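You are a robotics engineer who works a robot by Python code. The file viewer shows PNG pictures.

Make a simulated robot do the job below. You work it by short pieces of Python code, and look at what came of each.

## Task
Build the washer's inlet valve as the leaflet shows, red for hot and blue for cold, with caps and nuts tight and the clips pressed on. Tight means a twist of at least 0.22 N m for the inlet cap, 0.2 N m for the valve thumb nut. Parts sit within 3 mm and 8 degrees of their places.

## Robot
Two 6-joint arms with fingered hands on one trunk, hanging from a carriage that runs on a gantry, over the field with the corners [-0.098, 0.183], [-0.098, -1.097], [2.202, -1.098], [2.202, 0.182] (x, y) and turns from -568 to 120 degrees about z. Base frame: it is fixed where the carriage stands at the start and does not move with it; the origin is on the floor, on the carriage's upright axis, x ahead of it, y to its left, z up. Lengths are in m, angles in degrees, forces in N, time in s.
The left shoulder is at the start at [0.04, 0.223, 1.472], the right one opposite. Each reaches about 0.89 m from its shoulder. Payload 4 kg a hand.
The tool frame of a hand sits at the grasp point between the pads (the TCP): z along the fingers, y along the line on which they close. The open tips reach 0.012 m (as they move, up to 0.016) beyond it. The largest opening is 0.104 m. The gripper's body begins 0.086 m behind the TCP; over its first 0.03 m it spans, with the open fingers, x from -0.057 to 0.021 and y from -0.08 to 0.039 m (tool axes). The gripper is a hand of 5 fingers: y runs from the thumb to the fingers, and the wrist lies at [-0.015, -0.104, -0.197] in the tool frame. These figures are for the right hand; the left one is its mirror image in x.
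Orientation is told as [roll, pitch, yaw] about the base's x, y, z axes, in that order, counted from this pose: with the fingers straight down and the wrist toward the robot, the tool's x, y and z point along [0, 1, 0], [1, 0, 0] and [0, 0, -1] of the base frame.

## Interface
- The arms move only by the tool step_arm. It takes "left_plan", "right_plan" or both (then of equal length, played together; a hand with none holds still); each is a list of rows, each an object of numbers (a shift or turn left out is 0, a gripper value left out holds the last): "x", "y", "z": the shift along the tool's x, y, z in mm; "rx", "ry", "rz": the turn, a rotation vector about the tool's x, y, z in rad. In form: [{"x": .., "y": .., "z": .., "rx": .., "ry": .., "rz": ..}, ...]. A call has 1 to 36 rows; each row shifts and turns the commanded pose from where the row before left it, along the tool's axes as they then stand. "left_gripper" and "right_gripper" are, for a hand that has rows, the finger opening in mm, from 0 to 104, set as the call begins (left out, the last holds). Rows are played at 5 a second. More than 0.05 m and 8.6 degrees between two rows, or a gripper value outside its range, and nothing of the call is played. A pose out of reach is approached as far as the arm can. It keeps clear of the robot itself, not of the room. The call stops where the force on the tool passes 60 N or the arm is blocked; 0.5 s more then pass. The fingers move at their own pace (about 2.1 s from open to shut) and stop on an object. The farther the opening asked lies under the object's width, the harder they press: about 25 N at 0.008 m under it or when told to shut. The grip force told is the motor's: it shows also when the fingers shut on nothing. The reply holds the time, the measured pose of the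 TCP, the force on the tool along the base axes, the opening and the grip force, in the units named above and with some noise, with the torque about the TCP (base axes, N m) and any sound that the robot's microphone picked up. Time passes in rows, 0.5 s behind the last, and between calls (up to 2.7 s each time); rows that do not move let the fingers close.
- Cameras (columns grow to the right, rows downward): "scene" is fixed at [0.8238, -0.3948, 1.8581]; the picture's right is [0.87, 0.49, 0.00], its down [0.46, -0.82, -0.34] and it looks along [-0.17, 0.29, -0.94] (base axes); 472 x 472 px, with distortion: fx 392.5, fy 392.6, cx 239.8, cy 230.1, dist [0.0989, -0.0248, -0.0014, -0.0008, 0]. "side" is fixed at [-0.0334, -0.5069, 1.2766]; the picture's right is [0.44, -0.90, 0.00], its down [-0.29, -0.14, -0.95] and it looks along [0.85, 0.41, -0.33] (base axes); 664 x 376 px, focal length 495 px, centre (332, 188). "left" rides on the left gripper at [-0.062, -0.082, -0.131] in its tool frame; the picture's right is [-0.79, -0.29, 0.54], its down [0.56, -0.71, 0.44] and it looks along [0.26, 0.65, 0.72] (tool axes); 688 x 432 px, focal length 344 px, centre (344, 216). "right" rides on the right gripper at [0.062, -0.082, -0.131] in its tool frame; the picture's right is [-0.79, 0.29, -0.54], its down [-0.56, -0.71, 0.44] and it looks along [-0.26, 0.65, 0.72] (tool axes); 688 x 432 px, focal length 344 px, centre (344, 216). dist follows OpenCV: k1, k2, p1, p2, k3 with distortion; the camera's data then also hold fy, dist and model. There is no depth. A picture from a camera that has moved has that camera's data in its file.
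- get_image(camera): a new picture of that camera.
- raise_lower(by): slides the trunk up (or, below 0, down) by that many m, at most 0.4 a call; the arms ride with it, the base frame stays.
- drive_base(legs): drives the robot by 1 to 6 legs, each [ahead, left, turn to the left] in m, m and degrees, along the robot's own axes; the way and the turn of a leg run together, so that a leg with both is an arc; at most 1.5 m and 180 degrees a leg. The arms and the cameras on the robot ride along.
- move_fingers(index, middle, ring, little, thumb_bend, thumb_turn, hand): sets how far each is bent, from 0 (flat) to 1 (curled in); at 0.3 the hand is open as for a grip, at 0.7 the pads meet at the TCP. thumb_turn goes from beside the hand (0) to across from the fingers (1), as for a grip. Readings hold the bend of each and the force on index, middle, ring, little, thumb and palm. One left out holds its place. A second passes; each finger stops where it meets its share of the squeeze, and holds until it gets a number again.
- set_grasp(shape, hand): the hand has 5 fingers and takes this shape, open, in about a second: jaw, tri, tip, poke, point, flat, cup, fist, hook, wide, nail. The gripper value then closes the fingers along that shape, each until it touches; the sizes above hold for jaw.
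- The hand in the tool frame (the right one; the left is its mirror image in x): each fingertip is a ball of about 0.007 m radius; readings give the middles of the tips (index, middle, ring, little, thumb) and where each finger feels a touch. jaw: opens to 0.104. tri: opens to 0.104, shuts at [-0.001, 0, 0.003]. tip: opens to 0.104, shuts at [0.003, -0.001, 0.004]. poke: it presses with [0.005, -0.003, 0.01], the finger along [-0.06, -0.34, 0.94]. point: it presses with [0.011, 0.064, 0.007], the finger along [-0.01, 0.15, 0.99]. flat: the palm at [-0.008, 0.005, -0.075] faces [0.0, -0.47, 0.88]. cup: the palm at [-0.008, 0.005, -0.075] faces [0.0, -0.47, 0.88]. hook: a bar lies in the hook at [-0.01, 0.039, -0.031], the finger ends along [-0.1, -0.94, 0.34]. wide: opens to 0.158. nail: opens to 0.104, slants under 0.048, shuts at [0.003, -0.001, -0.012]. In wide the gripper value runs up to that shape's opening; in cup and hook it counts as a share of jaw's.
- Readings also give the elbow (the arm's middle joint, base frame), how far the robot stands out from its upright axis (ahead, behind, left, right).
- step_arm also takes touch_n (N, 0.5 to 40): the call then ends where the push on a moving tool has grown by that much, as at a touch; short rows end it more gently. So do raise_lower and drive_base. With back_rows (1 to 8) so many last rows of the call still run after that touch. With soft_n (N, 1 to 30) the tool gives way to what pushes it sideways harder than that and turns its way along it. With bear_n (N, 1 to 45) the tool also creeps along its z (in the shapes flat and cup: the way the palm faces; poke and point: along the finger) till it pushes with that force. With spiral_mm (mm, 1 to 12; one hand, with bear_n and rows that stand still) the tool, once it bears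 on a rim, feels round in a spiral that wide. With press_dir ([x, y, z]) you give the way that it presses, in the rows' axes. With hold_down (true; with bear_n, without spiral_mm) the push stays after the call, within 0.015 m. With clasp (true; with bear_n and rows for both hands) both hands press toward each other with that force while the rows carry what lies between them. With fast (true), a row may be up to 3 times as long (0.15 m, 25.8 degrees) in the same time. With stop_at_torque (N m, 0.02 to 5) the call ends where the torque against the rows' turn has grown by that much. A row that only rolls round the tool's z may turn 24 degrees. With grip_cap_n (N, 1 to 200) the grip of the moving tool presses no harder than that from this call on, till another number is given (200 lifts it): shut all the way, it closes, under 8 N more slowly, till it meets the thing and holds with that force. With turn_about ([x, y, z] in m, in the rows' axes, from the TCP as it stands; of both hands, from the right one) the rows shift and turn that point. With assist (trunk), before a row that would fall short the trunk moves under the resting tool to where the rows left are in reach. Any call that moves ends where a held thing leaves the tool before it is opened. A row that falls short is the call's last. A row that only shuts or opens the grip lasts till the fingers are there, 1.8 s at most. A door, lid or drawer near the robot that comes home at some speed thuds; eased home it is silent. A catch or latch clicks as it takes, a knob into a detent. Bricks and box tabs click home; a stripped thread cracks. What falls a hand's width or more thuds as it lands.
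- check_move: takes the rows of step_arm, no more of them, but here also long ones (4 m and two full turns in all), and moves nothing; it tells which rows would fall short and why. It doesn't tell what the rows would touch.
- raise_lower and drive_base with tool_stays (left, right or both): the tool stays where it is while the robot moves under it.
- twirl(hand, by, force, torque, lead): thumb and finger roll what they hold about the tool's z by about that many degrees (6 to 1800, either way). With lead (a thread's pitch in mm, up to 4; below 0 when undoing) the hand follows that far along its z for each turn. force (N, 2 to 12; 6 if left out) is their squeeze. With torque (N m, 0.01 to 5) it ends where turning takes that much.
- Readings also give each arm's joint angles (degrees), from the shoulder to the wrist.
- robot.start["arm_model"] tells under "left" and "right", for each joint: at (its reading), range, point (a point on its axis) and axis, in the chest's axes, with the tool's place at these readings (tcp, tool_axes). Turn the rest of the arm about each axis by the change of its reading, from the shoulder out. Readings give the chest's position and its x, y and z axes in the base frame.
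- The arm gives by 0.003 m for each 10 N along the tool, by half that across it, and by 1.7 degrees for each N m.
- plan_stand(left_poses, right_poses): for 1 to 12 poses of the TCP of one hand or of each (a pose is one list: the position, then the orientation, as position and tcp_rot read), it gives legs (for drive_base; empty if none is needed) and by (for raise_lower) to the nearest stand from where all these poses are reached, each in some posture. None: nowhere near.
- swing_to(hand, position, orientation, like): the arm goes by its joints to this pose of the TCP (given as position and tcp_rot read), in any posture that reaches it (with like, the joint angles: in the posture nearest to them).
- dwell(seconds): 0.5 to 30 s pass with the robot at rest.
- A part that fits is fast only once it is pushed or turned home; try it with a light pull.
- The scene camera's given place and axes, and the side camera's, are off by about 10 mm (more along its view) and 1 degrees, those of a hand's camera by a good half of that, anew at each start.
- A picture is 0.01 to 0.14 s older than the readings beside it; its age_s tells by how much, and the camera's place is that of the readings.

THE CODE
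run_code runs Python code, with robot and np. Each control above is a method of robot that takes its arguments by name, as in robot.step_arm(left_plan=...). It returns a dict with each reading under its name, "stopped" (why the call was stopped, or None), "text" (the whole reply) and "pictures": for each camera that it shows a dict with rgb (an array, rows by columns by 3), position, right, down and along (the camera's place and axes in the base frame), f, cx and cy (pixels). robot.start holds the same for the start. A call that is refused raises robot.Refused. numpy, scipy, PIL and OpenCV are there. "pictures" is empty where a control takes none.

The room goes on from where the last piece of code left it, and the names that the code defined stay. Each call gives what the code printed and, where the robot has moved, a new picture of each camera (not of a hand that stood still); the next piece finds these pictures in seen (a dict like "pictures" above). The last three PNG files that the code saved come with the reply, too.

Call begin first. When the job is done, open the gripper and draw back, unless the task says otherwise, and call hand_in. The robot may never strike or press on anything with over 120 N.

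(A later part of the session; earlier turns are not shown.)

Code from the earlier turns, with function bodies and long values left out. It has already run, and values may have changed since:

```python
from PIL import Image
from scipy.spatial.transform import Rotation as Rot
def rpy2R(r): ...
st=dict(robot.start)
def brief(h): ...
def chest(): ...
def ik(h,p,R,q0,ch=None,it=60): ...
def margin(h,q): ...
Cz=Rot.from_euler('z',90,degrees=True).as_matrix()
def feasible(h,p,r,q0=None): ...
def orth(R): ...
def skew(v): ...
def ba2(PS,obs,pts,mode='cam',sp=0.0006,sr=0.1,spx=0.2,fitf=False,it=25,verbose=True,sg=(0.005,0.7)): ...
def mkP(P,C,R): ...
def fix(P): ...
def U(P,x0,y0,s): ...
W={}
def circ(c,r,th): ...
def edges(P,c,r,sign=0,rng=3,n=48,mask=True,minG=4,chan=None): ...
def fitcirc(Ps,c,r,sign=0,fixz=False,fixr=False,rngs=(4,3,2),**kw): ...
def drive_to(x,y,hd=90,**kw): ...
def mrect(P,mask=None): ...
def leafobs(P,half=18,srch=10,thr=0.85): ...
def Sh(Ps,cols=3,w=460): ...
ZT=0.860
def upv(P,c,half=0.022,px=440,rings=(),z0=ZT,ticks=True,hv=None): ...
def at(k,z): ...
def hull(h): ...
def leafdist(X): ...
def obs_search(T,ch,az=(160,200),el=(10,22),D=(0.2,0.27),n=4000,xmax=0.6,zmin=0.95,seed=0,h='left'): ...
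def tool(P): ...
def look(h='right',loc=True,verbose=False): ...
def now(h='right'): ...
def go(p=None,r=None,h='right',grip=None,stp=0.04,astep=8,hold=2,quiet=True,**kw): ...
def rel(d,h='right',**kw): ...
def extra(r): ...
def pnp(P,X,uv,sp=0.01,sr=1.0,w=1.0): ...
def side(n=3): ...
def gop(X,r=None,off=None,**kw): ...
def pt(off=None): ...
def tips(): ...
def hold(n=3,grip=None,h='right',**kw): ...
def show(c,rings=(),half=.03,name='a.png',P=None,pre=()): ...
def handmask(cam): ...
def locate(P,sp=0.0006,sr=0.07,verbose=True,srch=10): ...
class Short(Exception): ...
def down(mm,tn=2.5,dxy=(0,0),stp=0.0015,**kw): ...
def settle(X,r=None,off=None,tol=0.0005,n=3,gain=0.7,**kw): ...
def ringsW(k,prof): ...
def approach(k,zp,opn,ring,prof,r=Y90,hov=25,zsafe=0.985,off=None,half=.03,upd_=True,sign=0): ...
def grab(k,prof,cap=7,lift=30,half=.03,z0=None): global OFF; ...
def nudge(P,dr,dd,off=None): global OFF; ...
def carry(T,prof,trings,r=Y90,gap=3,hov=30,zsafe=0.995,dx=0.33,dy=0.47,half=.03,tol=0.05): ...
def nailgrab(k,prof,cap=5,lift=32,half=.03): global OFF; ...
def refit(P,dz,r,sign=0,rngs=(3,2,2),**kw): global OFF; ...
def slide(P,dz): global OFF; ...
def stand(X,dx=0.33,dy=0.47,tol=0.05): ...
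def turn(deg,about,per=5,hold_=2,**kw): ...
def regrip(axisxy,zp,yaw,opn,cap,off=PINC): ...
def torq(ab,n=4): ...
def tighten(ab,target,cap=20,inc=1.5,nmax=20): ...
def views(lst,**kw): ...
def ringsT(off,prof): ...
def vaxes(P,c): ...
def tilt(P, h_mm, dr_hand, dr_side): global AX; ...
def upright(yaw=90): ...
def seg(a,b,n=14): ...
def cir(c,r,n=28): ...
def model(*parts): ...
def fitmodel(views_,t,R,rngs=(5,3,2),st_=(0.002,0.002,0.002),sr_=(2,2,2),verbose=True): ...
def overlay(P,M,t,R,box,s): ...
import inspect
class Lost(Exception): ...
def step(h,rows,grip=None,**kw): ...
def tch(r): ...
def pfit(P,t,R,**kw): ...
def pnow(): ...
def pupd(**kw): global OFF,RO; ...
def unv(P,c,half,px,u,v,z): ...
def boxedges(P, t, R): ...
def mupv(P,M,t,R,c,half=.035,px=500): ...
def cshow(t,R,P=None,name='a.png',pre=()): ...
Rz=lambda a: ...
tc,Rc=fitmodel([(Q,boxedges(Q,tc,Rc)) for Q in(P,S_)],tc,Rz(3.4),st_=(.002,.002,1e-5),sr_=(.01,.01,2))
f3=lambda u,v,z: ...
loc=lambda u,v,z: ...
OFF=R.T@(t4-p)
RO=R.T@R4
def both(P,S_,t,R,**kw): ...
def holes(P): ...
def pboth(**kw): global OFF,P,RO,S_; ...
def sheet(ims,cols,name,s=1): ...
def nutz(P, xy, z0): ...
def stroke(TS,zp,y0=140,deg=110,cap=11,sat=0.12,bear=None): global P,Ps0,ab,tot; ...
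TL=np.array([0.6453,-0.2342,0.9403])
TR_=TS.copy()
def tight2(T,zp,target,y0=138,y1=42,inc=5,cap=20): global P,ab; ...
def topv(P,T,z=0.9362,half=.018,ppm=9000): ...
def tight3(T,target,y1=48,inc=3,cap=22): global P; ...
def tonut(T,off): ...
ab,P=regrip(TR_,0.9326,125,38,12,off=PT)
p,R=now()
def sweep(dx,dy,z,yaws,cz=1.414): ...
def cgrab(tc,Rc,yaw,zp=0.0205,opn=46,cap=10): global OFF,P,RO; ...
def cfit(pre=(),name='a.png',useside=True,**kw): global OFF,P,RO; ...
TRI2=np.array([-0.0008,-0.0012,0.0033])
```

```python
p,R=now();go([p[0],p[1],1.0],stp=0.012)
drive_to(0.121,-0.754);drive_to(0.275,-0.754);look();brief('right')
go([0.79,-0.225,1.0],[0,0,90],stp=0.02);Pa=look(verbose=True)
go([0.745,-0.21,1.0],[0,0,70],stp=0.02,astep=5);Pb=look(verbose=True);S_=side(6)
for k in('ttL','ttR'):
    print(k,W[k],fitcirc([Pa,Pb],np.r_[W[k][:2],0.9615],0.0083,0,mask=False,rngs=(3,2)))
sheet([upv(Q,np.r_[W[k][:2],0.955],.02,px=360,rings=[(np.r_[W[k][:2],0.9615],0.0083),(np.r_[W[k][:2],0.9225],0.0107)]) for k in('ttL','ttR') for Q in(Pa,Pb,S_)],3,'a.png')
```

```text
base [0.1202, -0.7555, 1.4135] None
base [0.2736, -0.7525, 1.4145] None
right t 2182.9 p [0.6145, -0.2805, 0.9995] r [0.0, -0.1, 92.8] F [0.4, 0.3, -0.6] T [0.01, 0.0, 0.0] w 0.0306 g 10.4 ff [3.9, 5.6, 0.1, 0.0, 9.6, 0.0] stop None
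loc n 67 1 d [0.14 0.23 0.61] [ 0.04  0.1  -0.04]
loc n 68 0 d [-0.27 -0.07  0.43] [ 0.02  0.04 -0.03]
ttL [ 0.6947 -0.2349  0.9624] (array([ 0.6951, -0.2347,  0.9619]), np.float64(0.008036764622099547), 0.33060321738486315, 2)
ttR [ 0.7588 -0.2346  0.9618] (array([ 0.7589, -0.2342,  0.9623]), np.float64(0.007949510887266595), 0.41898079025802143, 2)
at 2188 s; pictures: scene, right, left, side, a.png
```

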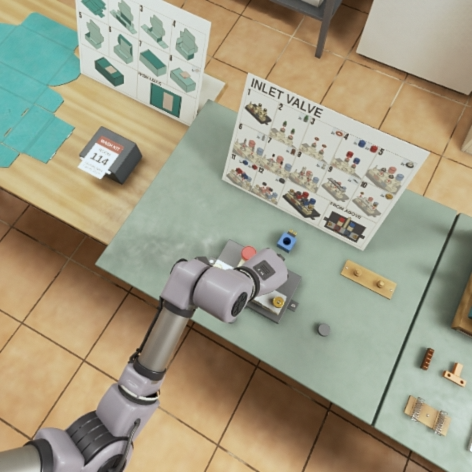

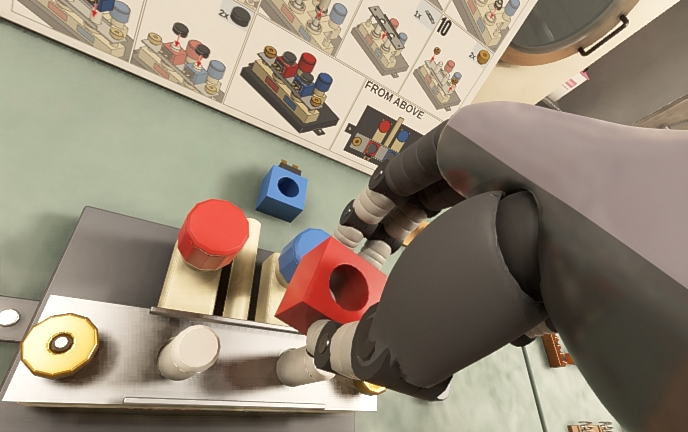

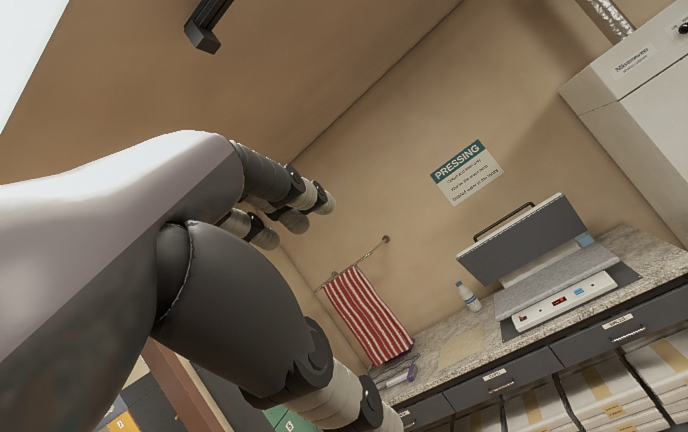

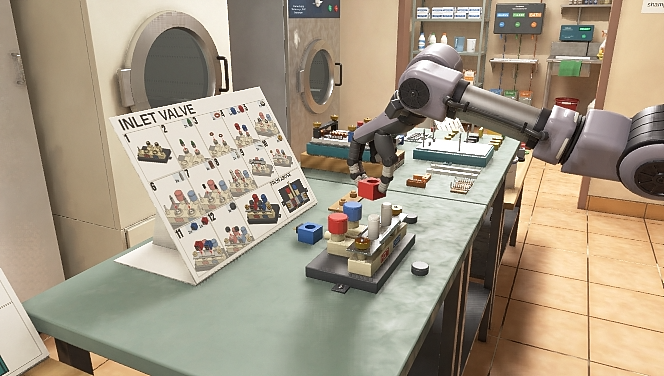

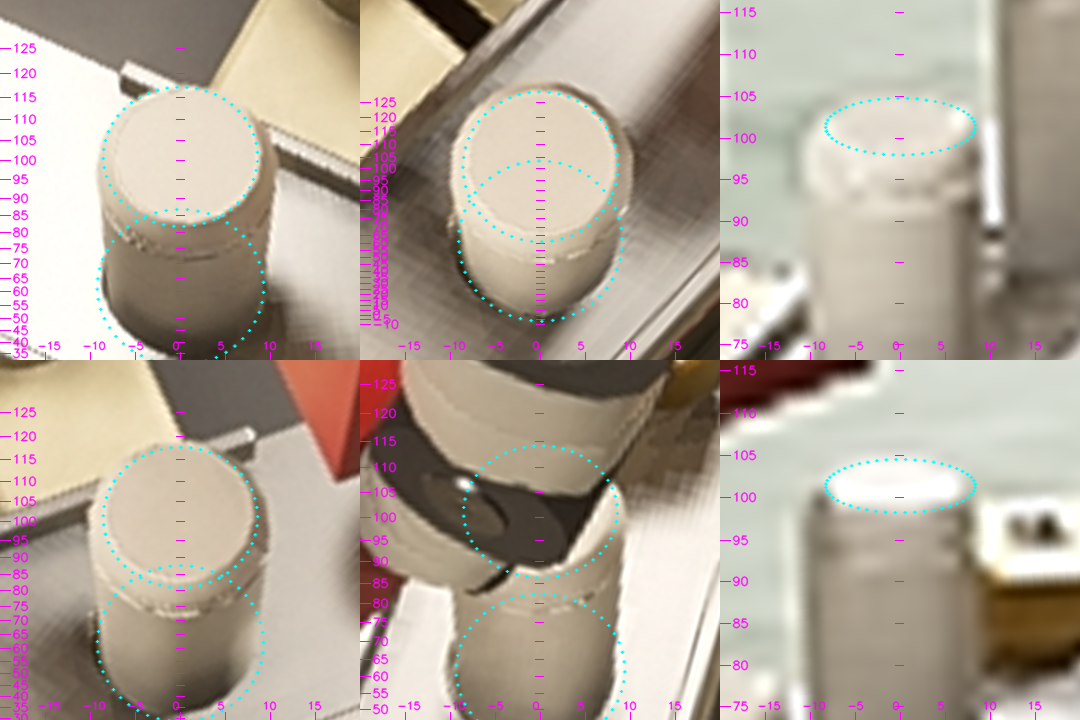

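```python
W['ttL']=np.array([0.6951,-0.2345,0.962]);W['ttR']=np.array([0.7589,-0.2341,0.962])
def chold(T,yawc=-90): return Rz(yawc)@RO.T
T=W['ttL']+[0,0,0.014]
gop(T,chold(T),OFF,stp=0.015,astep=5);brief('right');print(st['right_joint angles'])
P=look(verbose=True);t,R=cfit()
Image.fromarray(np.concatenate([upv(Q,W['ttL']+[0.03,0,0],.06,px=700,ticks=False,rings=[(W[k],0.008) for k in('ttL','ttR')]+[(TR_,0.0022),(TL,0.0022)]) for Q in(P,side())],1)[:, :1400]).resize((1200,600)).save('b.png')
```

```text
right t 2191.2 p [0.695, -0.2341, 1.0003] r [-0.8, 0.0, 0.4] F [0.2, 0.3, -0.4] T [0.01, -0.01, -0.04] w 0.0316 g 9.9 ff [4.2, 5.6, 0.1, 0.0, 10.0, 0.0] stop None
[24.6, 5.8, 0.0, 79.3, -32.4, -100.8, 79.9]
loc n 1 1 d [0.18 0.1  0.26] [ 0.   -0.03  0.01]
fit d [-0.33  0.64  0.47] [ 0.39  0.42 -0.51] res 0.5
coil [ 0.6946 -0.2342  0.9765] [ -0.13   0.31 -90.73] OFF [-0.2  -1.06 23.74]
at 2191 s; pictures: scene, right, side, a.png, b.png
```

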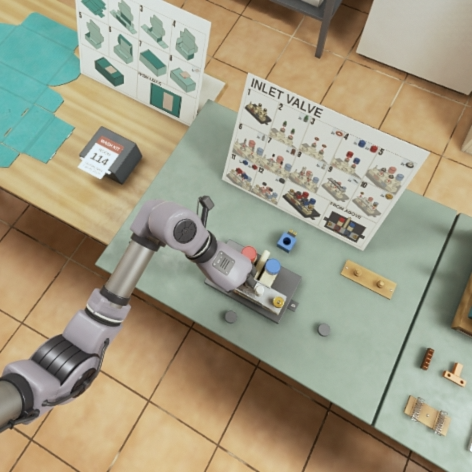

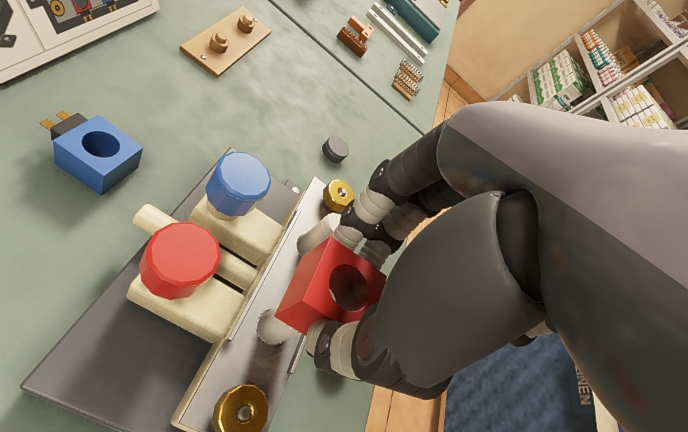

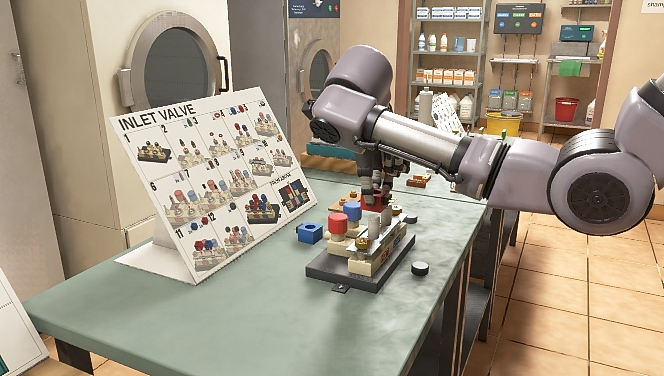

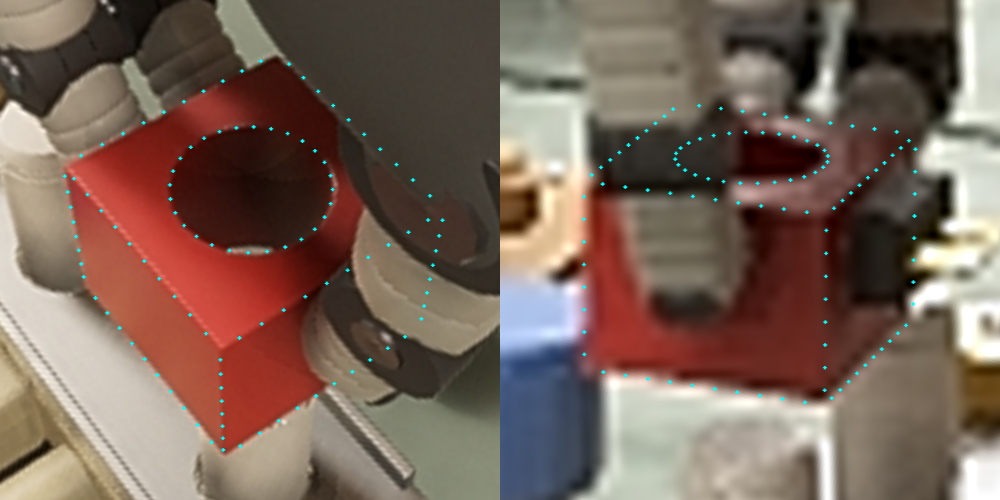

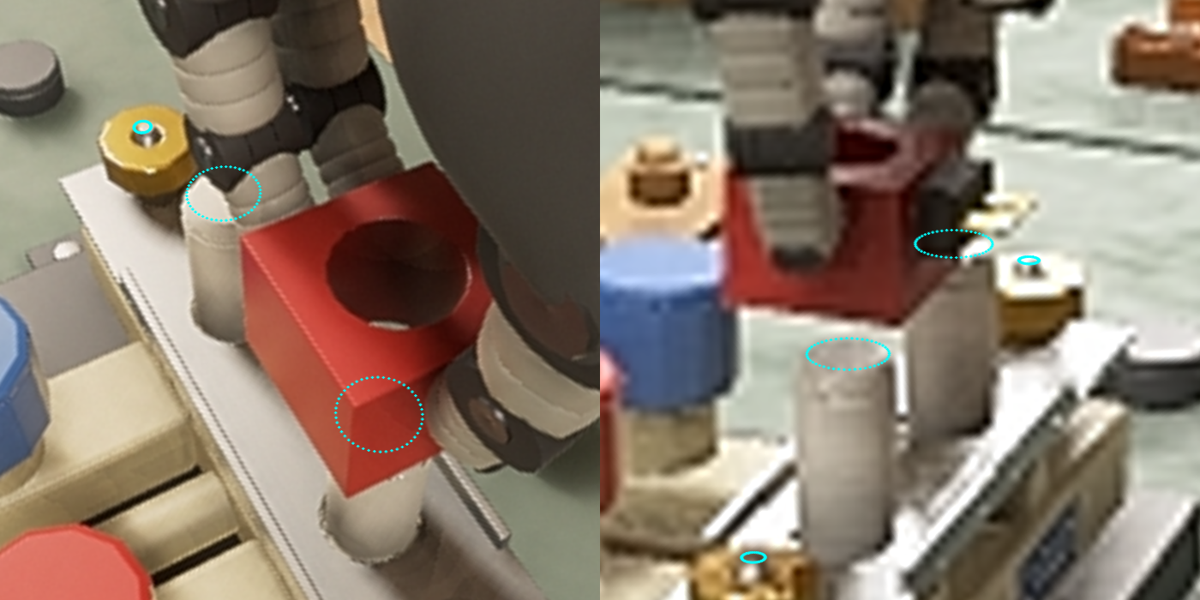

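```python
T=W['ttL']+[0,0,0.003]
gop(T,chold(T),OFF,stp=0.006,touch_n=2);settle(T,None,OFF,n=3,tol=0.0006);t,R=cfit()
e=(T-t)*1000;r=down(14,2.2,dxy=e[:2]*0.6);brief('right');t,R=cfit()
if not r['stopped']:
    e=(T-t)*1000;r=down(34,2.5,dxy=e[:2]*0.6,stp=0.002);brief('right');t,R=cfit()
```

```text
settled err mm [-0.1   0.19  0.23] rpy [-0.82 -0.04  0.9 ]
fit d [ 0.01 -0.06 -0.05] [-0.02  0.01 -0.13] res 0.51
coil [ 0.695  -0.2344  0.9652] [ -0.18   0.29 -90.35] OFF [-0.26 -1.05 23.79]
right t 2195.2 p [0.6959, -0.2341, 0.9736] r [-0.8, 0.0, 0.9] F [0.3, 0.0, -0.9] T [0.01, -0.01, 0.0] w 0.0316 g 10.2 ff [3.6, 5.6, 0.0, 0.0, 9.1, 0.0] stop None
fit d [ 0.26 -0.2  -0.66] [-0.07 -0.04 -0.05] res 0.49
coil [ 0.6955 -0.2352  0.9501] [ -0.18   0.19 -90.39] OFF [-0.45 -0.8  24.46]
right t 2199.1 p [0.6963, -0.2335, 0.9466] r [-0.8, 0.0, 0.9] F [-0.4, -0.2, 0.8] T [0.02, 0.01, -0.01] w 0.0316 g 9.3 ff [3.4, 6.2, 0.0, 0.0, 9.6, 0.0] stop stopped in row 17 (right hand): the force on the tool changed by as much as was asked; the commanded pose now lies on the row's line, as far along as the tool got
right t 2199.1 p [0.6963, -0.2335, 0.9466] r [-0.8, 0.0, 0.9] F [-0.4, -0.2, 0.8] T [0.02, 0.01, -0.01] w 0.0316 g 9.3 ff [3.4, 6.2, 0.0, 0.0, 9.6, 0.0] stop stopped in row 17 (right hand): the force on the tool changed by as much as was asked; the commanded pose now lies on the row's line, as far along as the tool got
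fit d [-0.4   0.39  0.27] [ 0.54  0.01 -0.12] res 0.84
coil [ 0.6956 -0.2337  0.9223] [ -0.12   0.76 -90.49] OFF [-0.06 -1.19 24.19]
at 2199 s; pictures: scene, right, side, a.png
```

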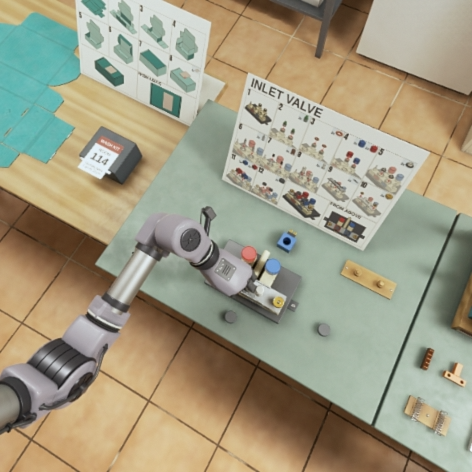

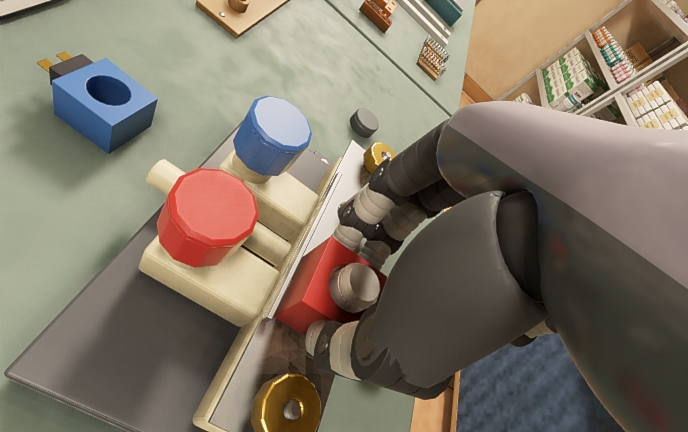

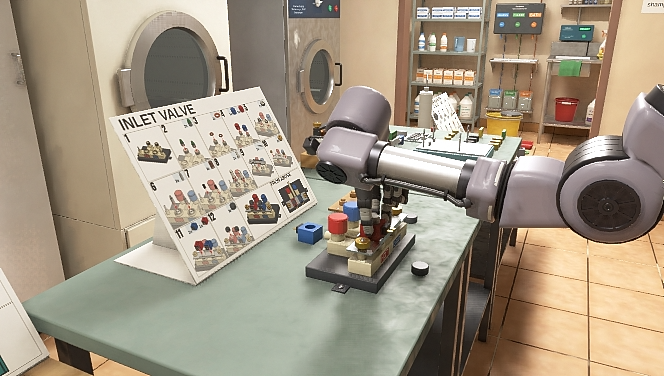

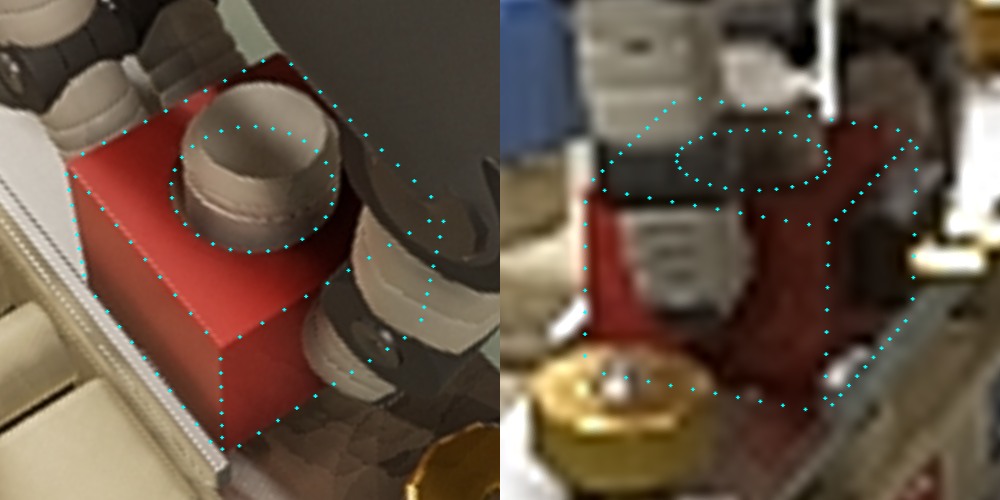

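```python
hold(4,43);brief('right');rel([0,0,25],stp=0.005,touch_n=3);rel([0,0,30],stp=0.012,touch_n=3)
go(None,[0,0,90],astep=7);look();stand(W['coilB'],0.33,0.50,tol=0.02);look()
go([0.77,-0.10,0.985],[0,0,120],stp=0.02);Pa=look(verbose=True);S_=side()
c=at('coilB',14);sheet([upv(Q,c,.04,px=560) for Q in(Pa,S_)],2,'a.png')
```

```text
right t 2201.3 p [0.6963, -0.2335, 0.9465] r [-0.8, 0.0, 0.9] F [-0.8, 0.1, -1.6] T [0.0, -0.01, -0.01] w 0.0424 g 0.1 ff [0.1, 0.0, 0.0, 0.1, 0.1, 0.1] stop None
base [0.4286, -0.7532, 1.4131] None
base [0.4278, -0.578, 1.4141] None
loc n 54 0 d [-0.13 -0.14 -0.02] [-0.   -0.05  0.03]
at 2213 s; pictures: scene, right, left, side, a.png
```

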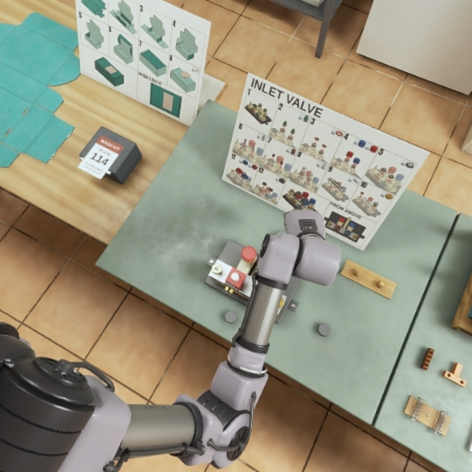

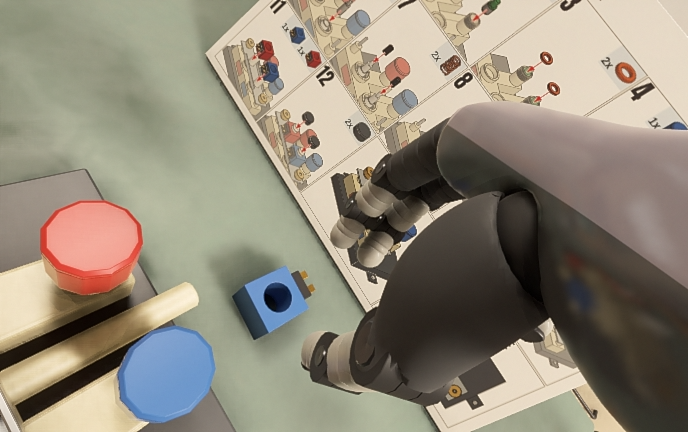

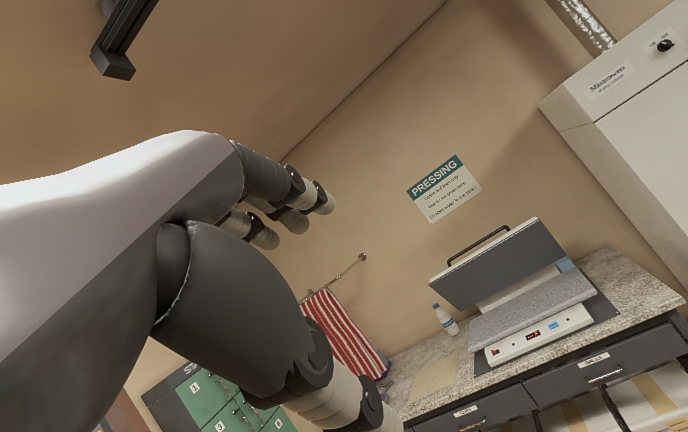

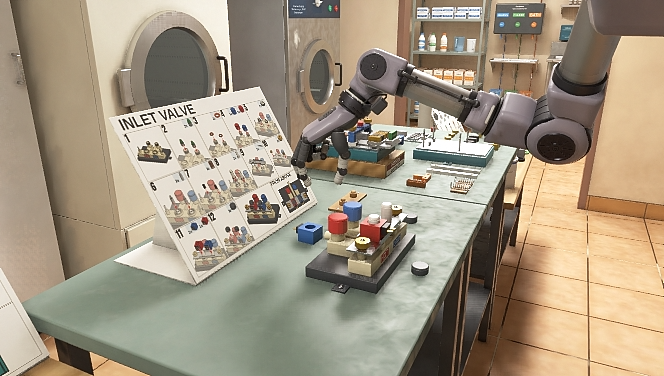

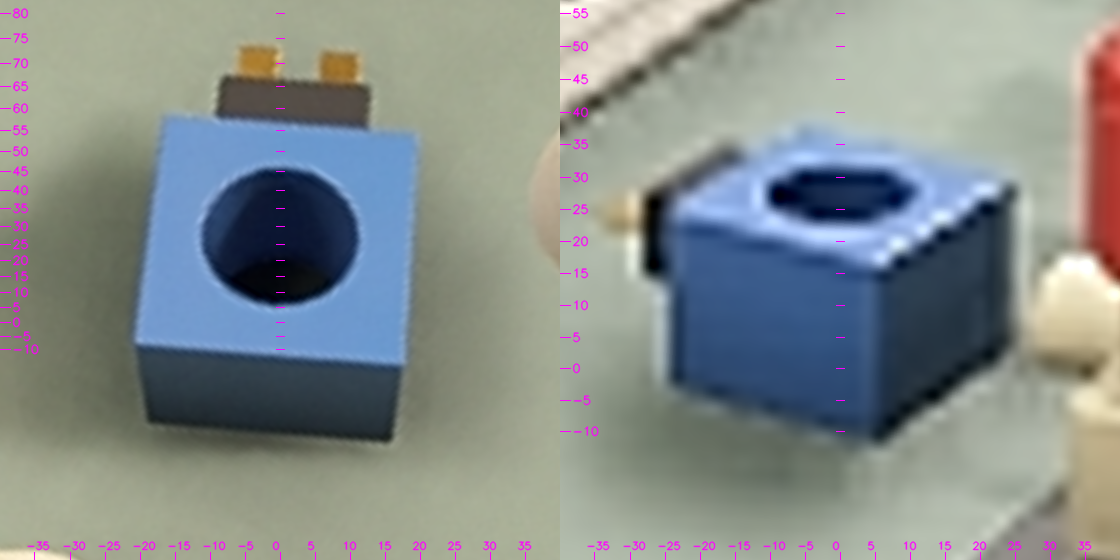

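```python
cs=np.array([unv(Pa,c,.04,560,u,v,0.8877) for u,v in[(163,116),(418,134),(405,367),(136,343)]]);e=np.roll(cs,-1,0)-cs
an=np.degrees(np.arctan2(e[:,1],e[:,0]));print(cs.mean(0),np.linalg.norm(e,axis=1),an)
yb=an[3];tb=np.r_[cs.mean(0)[:2],ZT]
tb,Rb=fitmodel([(Q,boxedges(Q,tb,Rz(yb))) for Q in(Pa,S_)],tb,Rz(yb),st_=(.002,.002,1e-5),sr_=(.01,.01,2));yb=Rot.from_matrix(Rb).as_euler('xyz',degrees=True)[2];print(tb,yb)
for z in(0.96,0.884): print(feasible('right',[tb[0],tb[1],z],[0,0,yb+90]))
if 80<yb<100:
    go([tb[0],tb[1],0.975],[0,0,140],stp=0.02);look();go([tb[0],tb[1],0.96],[0,0,yb+90],stp=0.02,astep=6,touch_n=4);look()
    cgrab(tb,Rb,yb+90)
```

```text
[ 0.757  -0.0782  0.8877] [0.0359 0.0358 0.0357 0.0353] [ -3.6591 -93.5889 175.4675  86.8659]
fit d [-0.07  0.14 -0.  ] [ 0.   -0.   -1.05] res 0.46
[ 0.7569 -0.0781  0.86  ] 85.81456425007883
(np.True_, array([  23.6751,   22.8216,    0.    ,   81.7876,   59.6949, -102.216 ,  -79.4188]))
(np.True_, array([ 25.0046,  19.1779,   0.    ,  66.7149,  54.3902, -94.2233, -90.8382]))
fit d [-0.5   0.57 -0.  ] [-0.    0.    0.45] res 0.47
[ 0.7564 -0.0775  0.86  ] [ 0.0005 -0.0001 86.2598]
settled err mm [ 0.07 -0.19  0.27] rpy [ -0.05   0.08 175.73]
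settled err mm [-0.2  -0.27 -0.37] rpy [ -0.12   0.17 175.74]
right t 2223.7 p [0.755, -0.0782, 0.8833] r [-0.2, 0.1, 175.8] F [-1.3, -0.2, -0.3] T [-0.01, 0.01, 0.01] w 0.0296 g 10.1 ff [4.3, 5.5, 0.1, 0.0, 9.5, 0.1] stop None
['right_touch: [[0.0079, 0.0168, 0.0046], [-0.0108, 0.0168, 0.0043], -, -, [-0.0002, -0.0188, 0.0025]]']
fit d [-0.12  0.1  -0.44] [ 0.6  -0.21 -1.19] res 0.48
coil [ 0.757  -0.0776  0.8742] [-0.14 -0.53 85.11] OFF [-1.13 -1.19 23.88]
at 2225 s; pictures: scene, right, side, a.png
```

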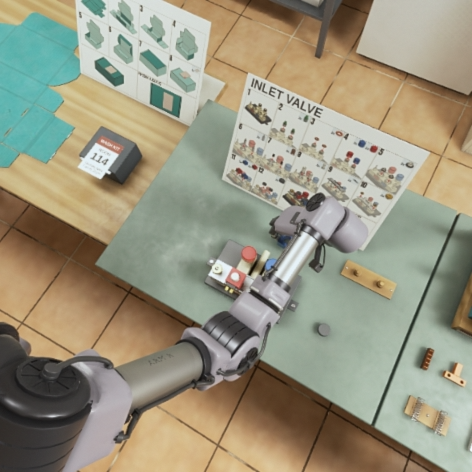

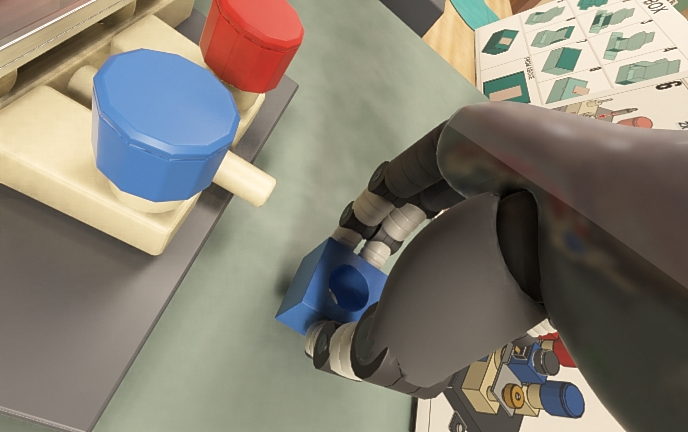

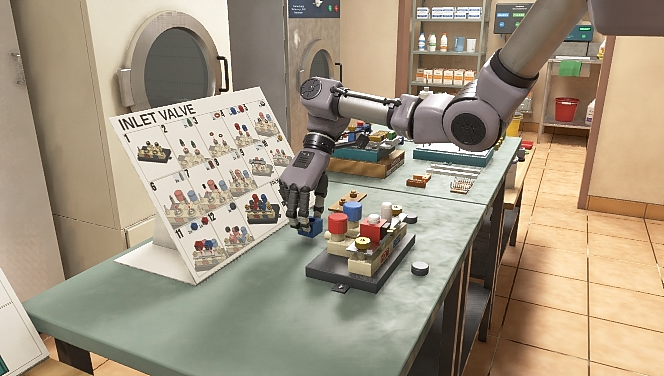

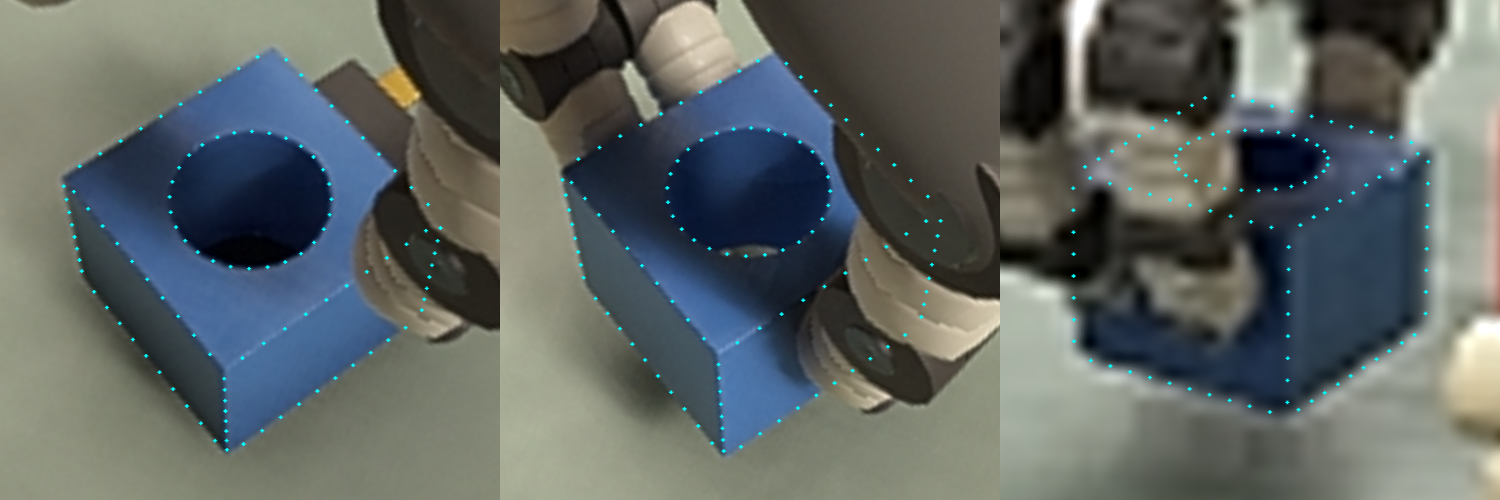

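```python
p,R=now();go([p[0],p[1],0.975],stp=0.012);go([p[0],p[1]-0.005,1.0],[0,0,130],stp=0.012,astep=5);go(None,[0,0,90],astep=5);brief('right')
c,C=chest();drive_to(c[0],-0.754);drive_to(0.339,-0.754);look();brief('right')
T=W['ttR']+[0,0,0.014]
gop(T,chold(T),OFF,stp=0.015,astep=5);brief('right')
t,R=cfit()
T=W['ttR']+[0,0,0.003]
gop(T,chold(T),OFF,stp=0.006,touch_n=2);settle(T,None,OFF,n=3,tol=0.0006);t,R=cfit()
sheet([upv(Q,W['ttR'],.055,px=560,ticks=False,rings=[(W[k],0.008) for k in('ttL','ttR')]+[(TR_,0.0022),(TL,0.0022)]) for Q in(P,side())],2,'b.png')
```

```text
right t 2232.0 p [0.755, -0.0846, 0.9996] r [0.0, 0.1, 90.1] F [0.2, -0.1, -0.2] T [0.02, 0.0, 0.0] w 0.0297 g 9.6 ff [4.1, 5.5, 0.0, 0.0, 9.6, 0.0] stop None
base [0.4277, -0.7543, 1.4136] None
base [0.34, -0.7542, 1.4135] None
right t 2235.0 p [0.67, -0.2608, 0.9991] r [0.0, 0.1, 90.1] F [-0.5, 0.5, -0.6] T [0.01, -0.03, 0.0] w 0.0321 g 10.0 ff [4.6, 5.4, 0.0, 0.0, 10.0, 0.0] stop None
right t 2239.1 p [0.7595, -0.2342, 0.9996] r [0.0, 0.1, 0.5] F [-0.4, -0.3, 0.1] T [0.03, 0.01, 0.01] w 0.0309 g 9.5 ff [3.9, 5.8, 0.0, 0.0, 9.7, 0.0] stop None
fit d [-0.44  0.75  0.92] [ 2.08 -0.15 -0.15] res 0.54
coil [ 0.7579 -0.2346  0.9768] [  0.14   1.61 -90.31] OFF [-0.38 -1.62 22.95]
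settled err mm [0.42 0.13 0.38] rpy [-1.11  0.27  0.99]
fit d [-0.15 -0.12  0.01] [-1.4  -0.47 -1.02] res 0.52
coil [ 0.7592 -0.2341  0.9654] [  0.37  -0.93 -90.85] OFF [-0.5  -1.78 22.94]
at 2242 s; pictures: scene, right, left, side, a.png, b.png
```

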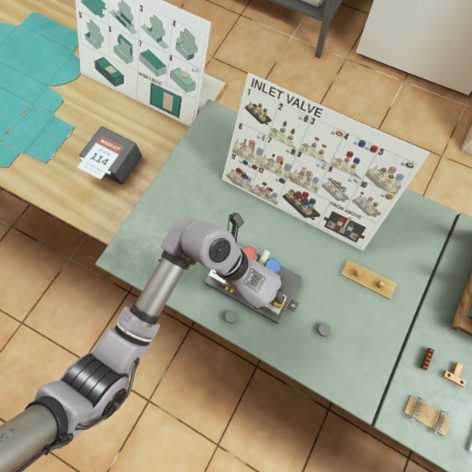

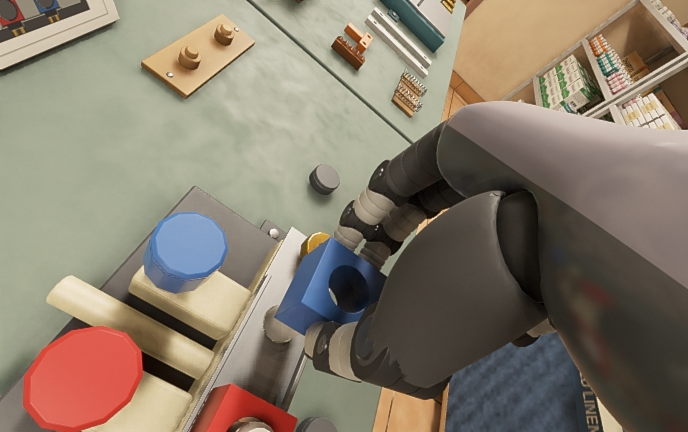

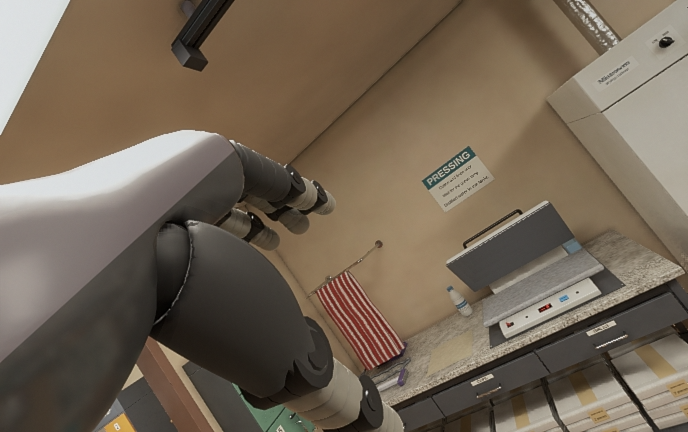

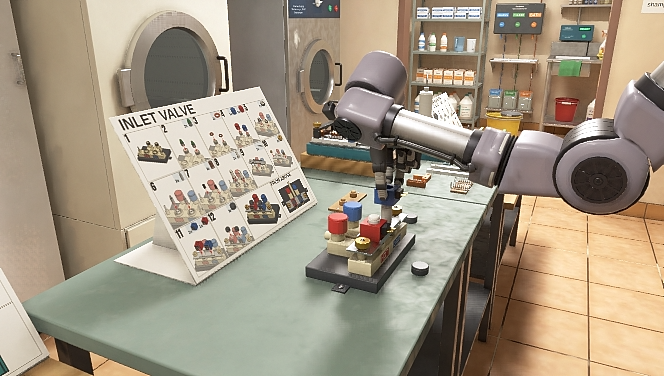

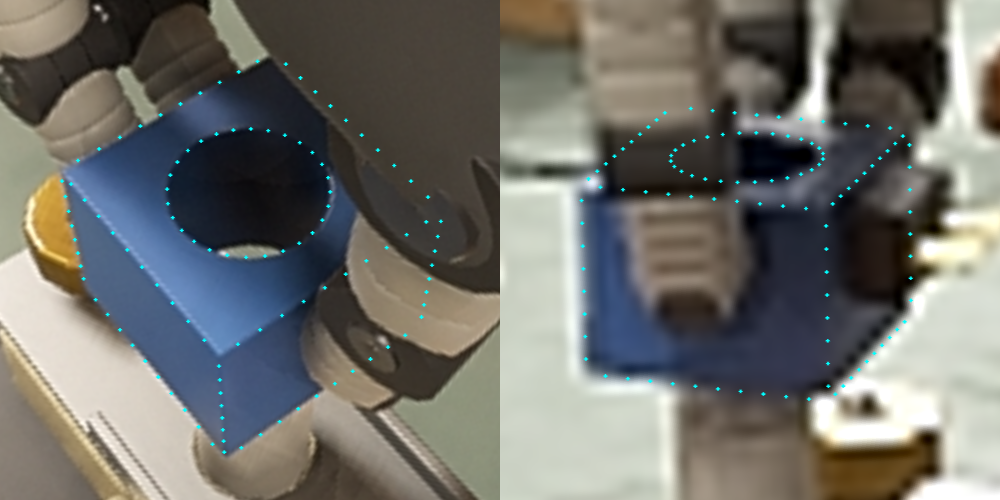

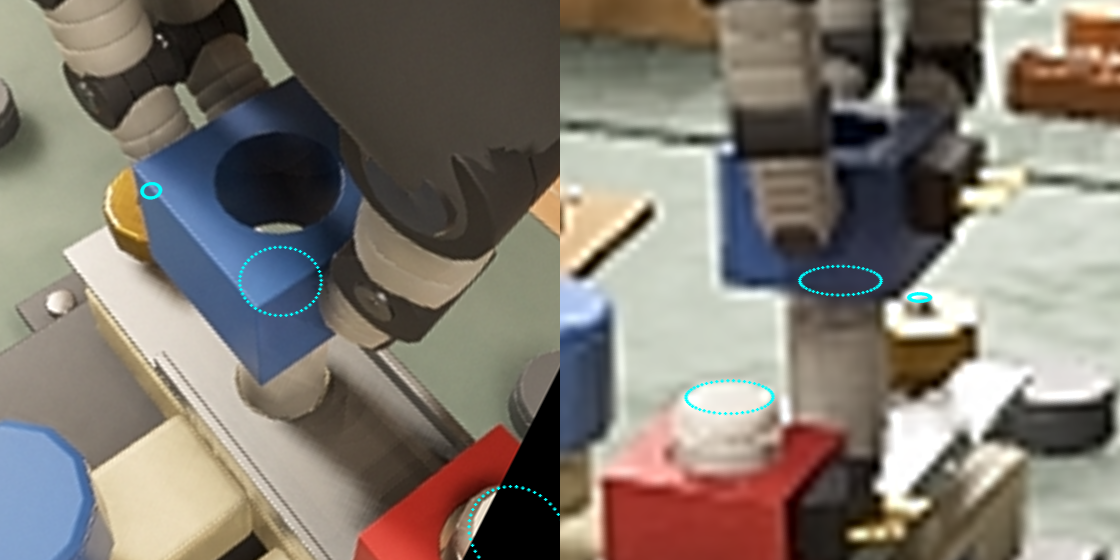

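```python
gop(T,chold(T),OFF,stp=0.006,touch_n=2);settle(T,None,OFF,n=2,tol=0.0006);t,R=cfit()
e=(T-t)*1000;r=down(14,2.2,dxy=e[:2]*0.6);brief('right');t,R=cfit()
if not r['stopped']:
    e=(T-t)*1000;r=down(34,2.5,dxy=e[:2]*0.5,stp=0.002);brief('right');t,R=cfit();print(tch(hold(1)))
```

```text
settled err mm [ 0.16  0.03 -0.13] rpy [-0.41  0.67  1.91]
fit d [ 0.11 -0.13 -0.21] [-0.05 -0.    0.08] res 0.55
coil [ 0.7592 -0.2342  0.9647] [ -0.05  -0.29 -89.85] OFF [-0.63 -1.67 23.15]
right t 2244.7 p [0.7608, -0.2339, 0.9729] r [-0.4, 0.7, 2.0] F [0.8, 0.1, -1.2] T [0.0, 0.01, -0.02] w 0.0304 g 10.0 ff [3.6, 6.2, 0.0, 0.0, 9.7, 0.1] stop None
fit d [-0.27 -0.3   0.23] [0.03 0.16 0.93] res 0.48
coil [ 0.759  -0.2352  0.9503] [ -0.19  -0.23 -88.88] OFF [-0.92 -1.95 22.93]
right t 2248.1 p [0.762, -0.2332, 0.9505] r [-0.4, 0.7, 2.0] F [-0.9, 0.6, 1.6] T [-0.01, -0.01, 0.02] w 0.0298 g 9.9 ff [3.6, 5.8, 0.1, 0.0, 9.8, 0.0] stop stopped in row 14 (right hand): the force on the tool changed by as much as was asked; the commanded pose now lies on the row's line, as far along as the tool got
right t 2248.1 p [0.762, -0.2332, 0.9505] r [-0.4, 0.7, 2.0] F [-0.9, 0.6, 1.6] T [-0.01, -0.01, 0.02] w 0.0298 g 9.9 ff [3.6, 5.8, 0.1, 0.0, 9.8, 0.0] stop stopped in row 14 (right hand): the force on the tool changed by as much as was asked; the commanded pose now lies on the row's line, as far along as the tool got
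fit d [ 0.67 -0.75 -0.84] [-2.56 -0.11 -0.82] res 0.78
coil [ 0.7595 -0.2354  0.9269] [ -0.08  -2.8  -89.77] OFF [-1.68 -1.29 23.76]
['right_touch: [[0.0085, 0.0166, 0.0043], [-0.0094, 0.0154, 0.0043], -, -, [0.0003, -0.0203, 0.003]]']
at 2248 s; pictures: scene, right, side, a.png
```

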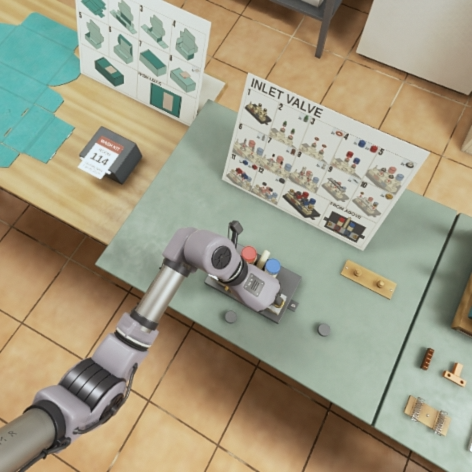

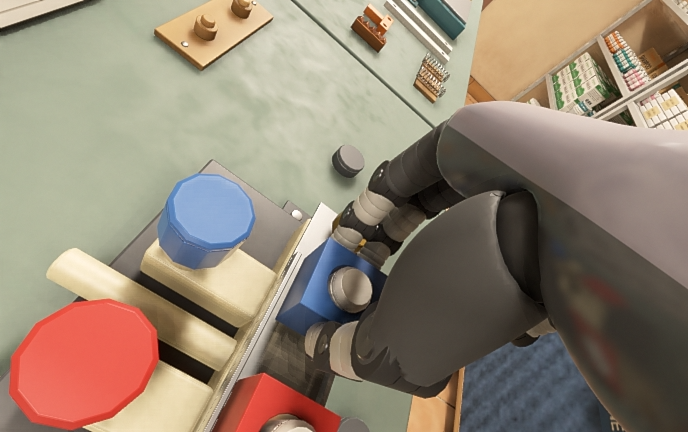

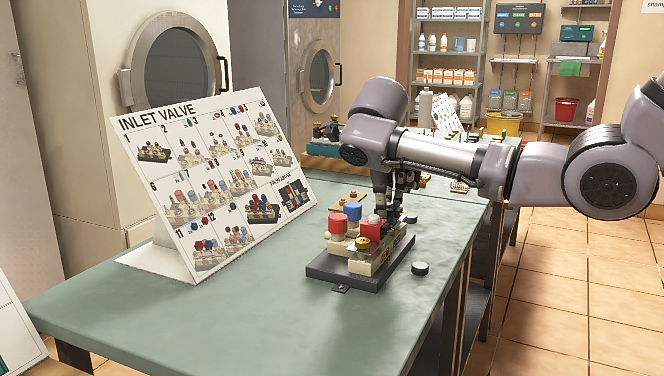

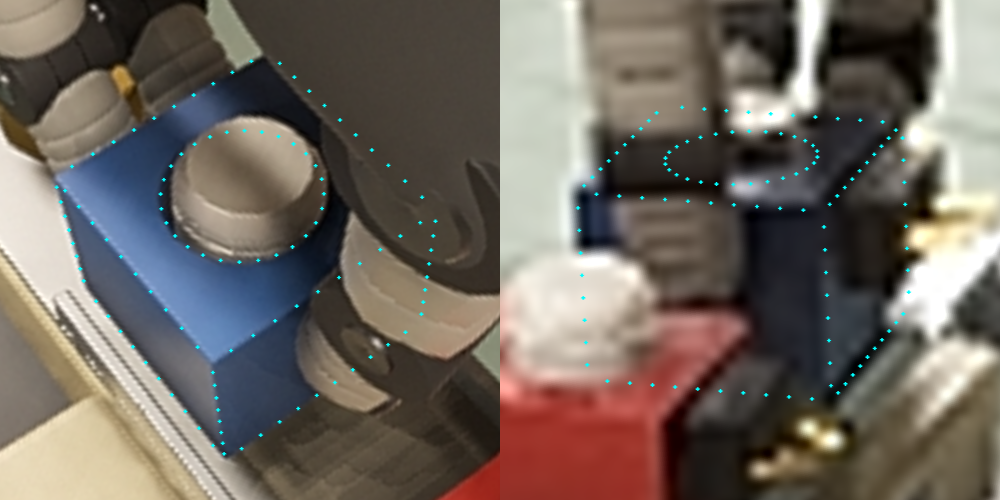

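```python
rel([0,0,2.5],stp=0.0015);t,R=cfit(useside=False)
rel([0,1.4,0]);t,R=cfit(useside=False)
r=down(12,2.5,stp=0.001);brief('right');t,R=cfit()
```

```text
fit d [ 0.25  0.45 -0.87] [2.66 0.32 1.12] res 0.45
coil [ 0.7596 -0.2356  0.9279] [ -0.43  -0.13 -88.58] OFF [-1.24 -1.02 24.62]
fit d [-0.62  0.06  0.7 ] [0.19 0.04 0.24] res 0.47
coil [ 0.7589 -0.2342  0.9298] [ -0.47   0.06 -88.37] OFF [-1.17 -1.64 23.93]
right t 2252.6 p [0.76, -0.2325, 0.9465] r [-0.4, 0.7, 2.0] F [-0.1, -0.6, 0.7] T [-0.06, 0.0, 0.0] w 0.0282 g 10.7 ff [3.9, 6.1, 0.1, 0.0, 10.1, 0.1] stop stopped in row 11 (right hand): the force on the tool changed by as much as was asked; the commanded pose now lies on the row's line, as far along as the tool got
right t 2252.6 p [0.76, -0.2325, 0.9465] r [-0.4, 0.7, 2.0] F [-0.1, -0.6, 0.7] T [-0.06, 0.0, 0.0] w 0.0282 g 10.7 ff [3.9, 6.1, 0.1, 0.0, 10.1, 0.1] stop stopped in row 11 (right hand): the force on the tool changed by as much as was asked; the commanded pose now lies on the row's line, as far along as the tool got
fit d [ 0.59  0.26 -0.39] [ 0.14 -0.65 -0.92] res 0.82
coil [ 0.7592 -0.2337  0.9226] [  0.23   0.17 -89.28] OFF [-0.93 -1.04 24.32]
at 2253 s; pictures: scene, right, side, a.png
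```

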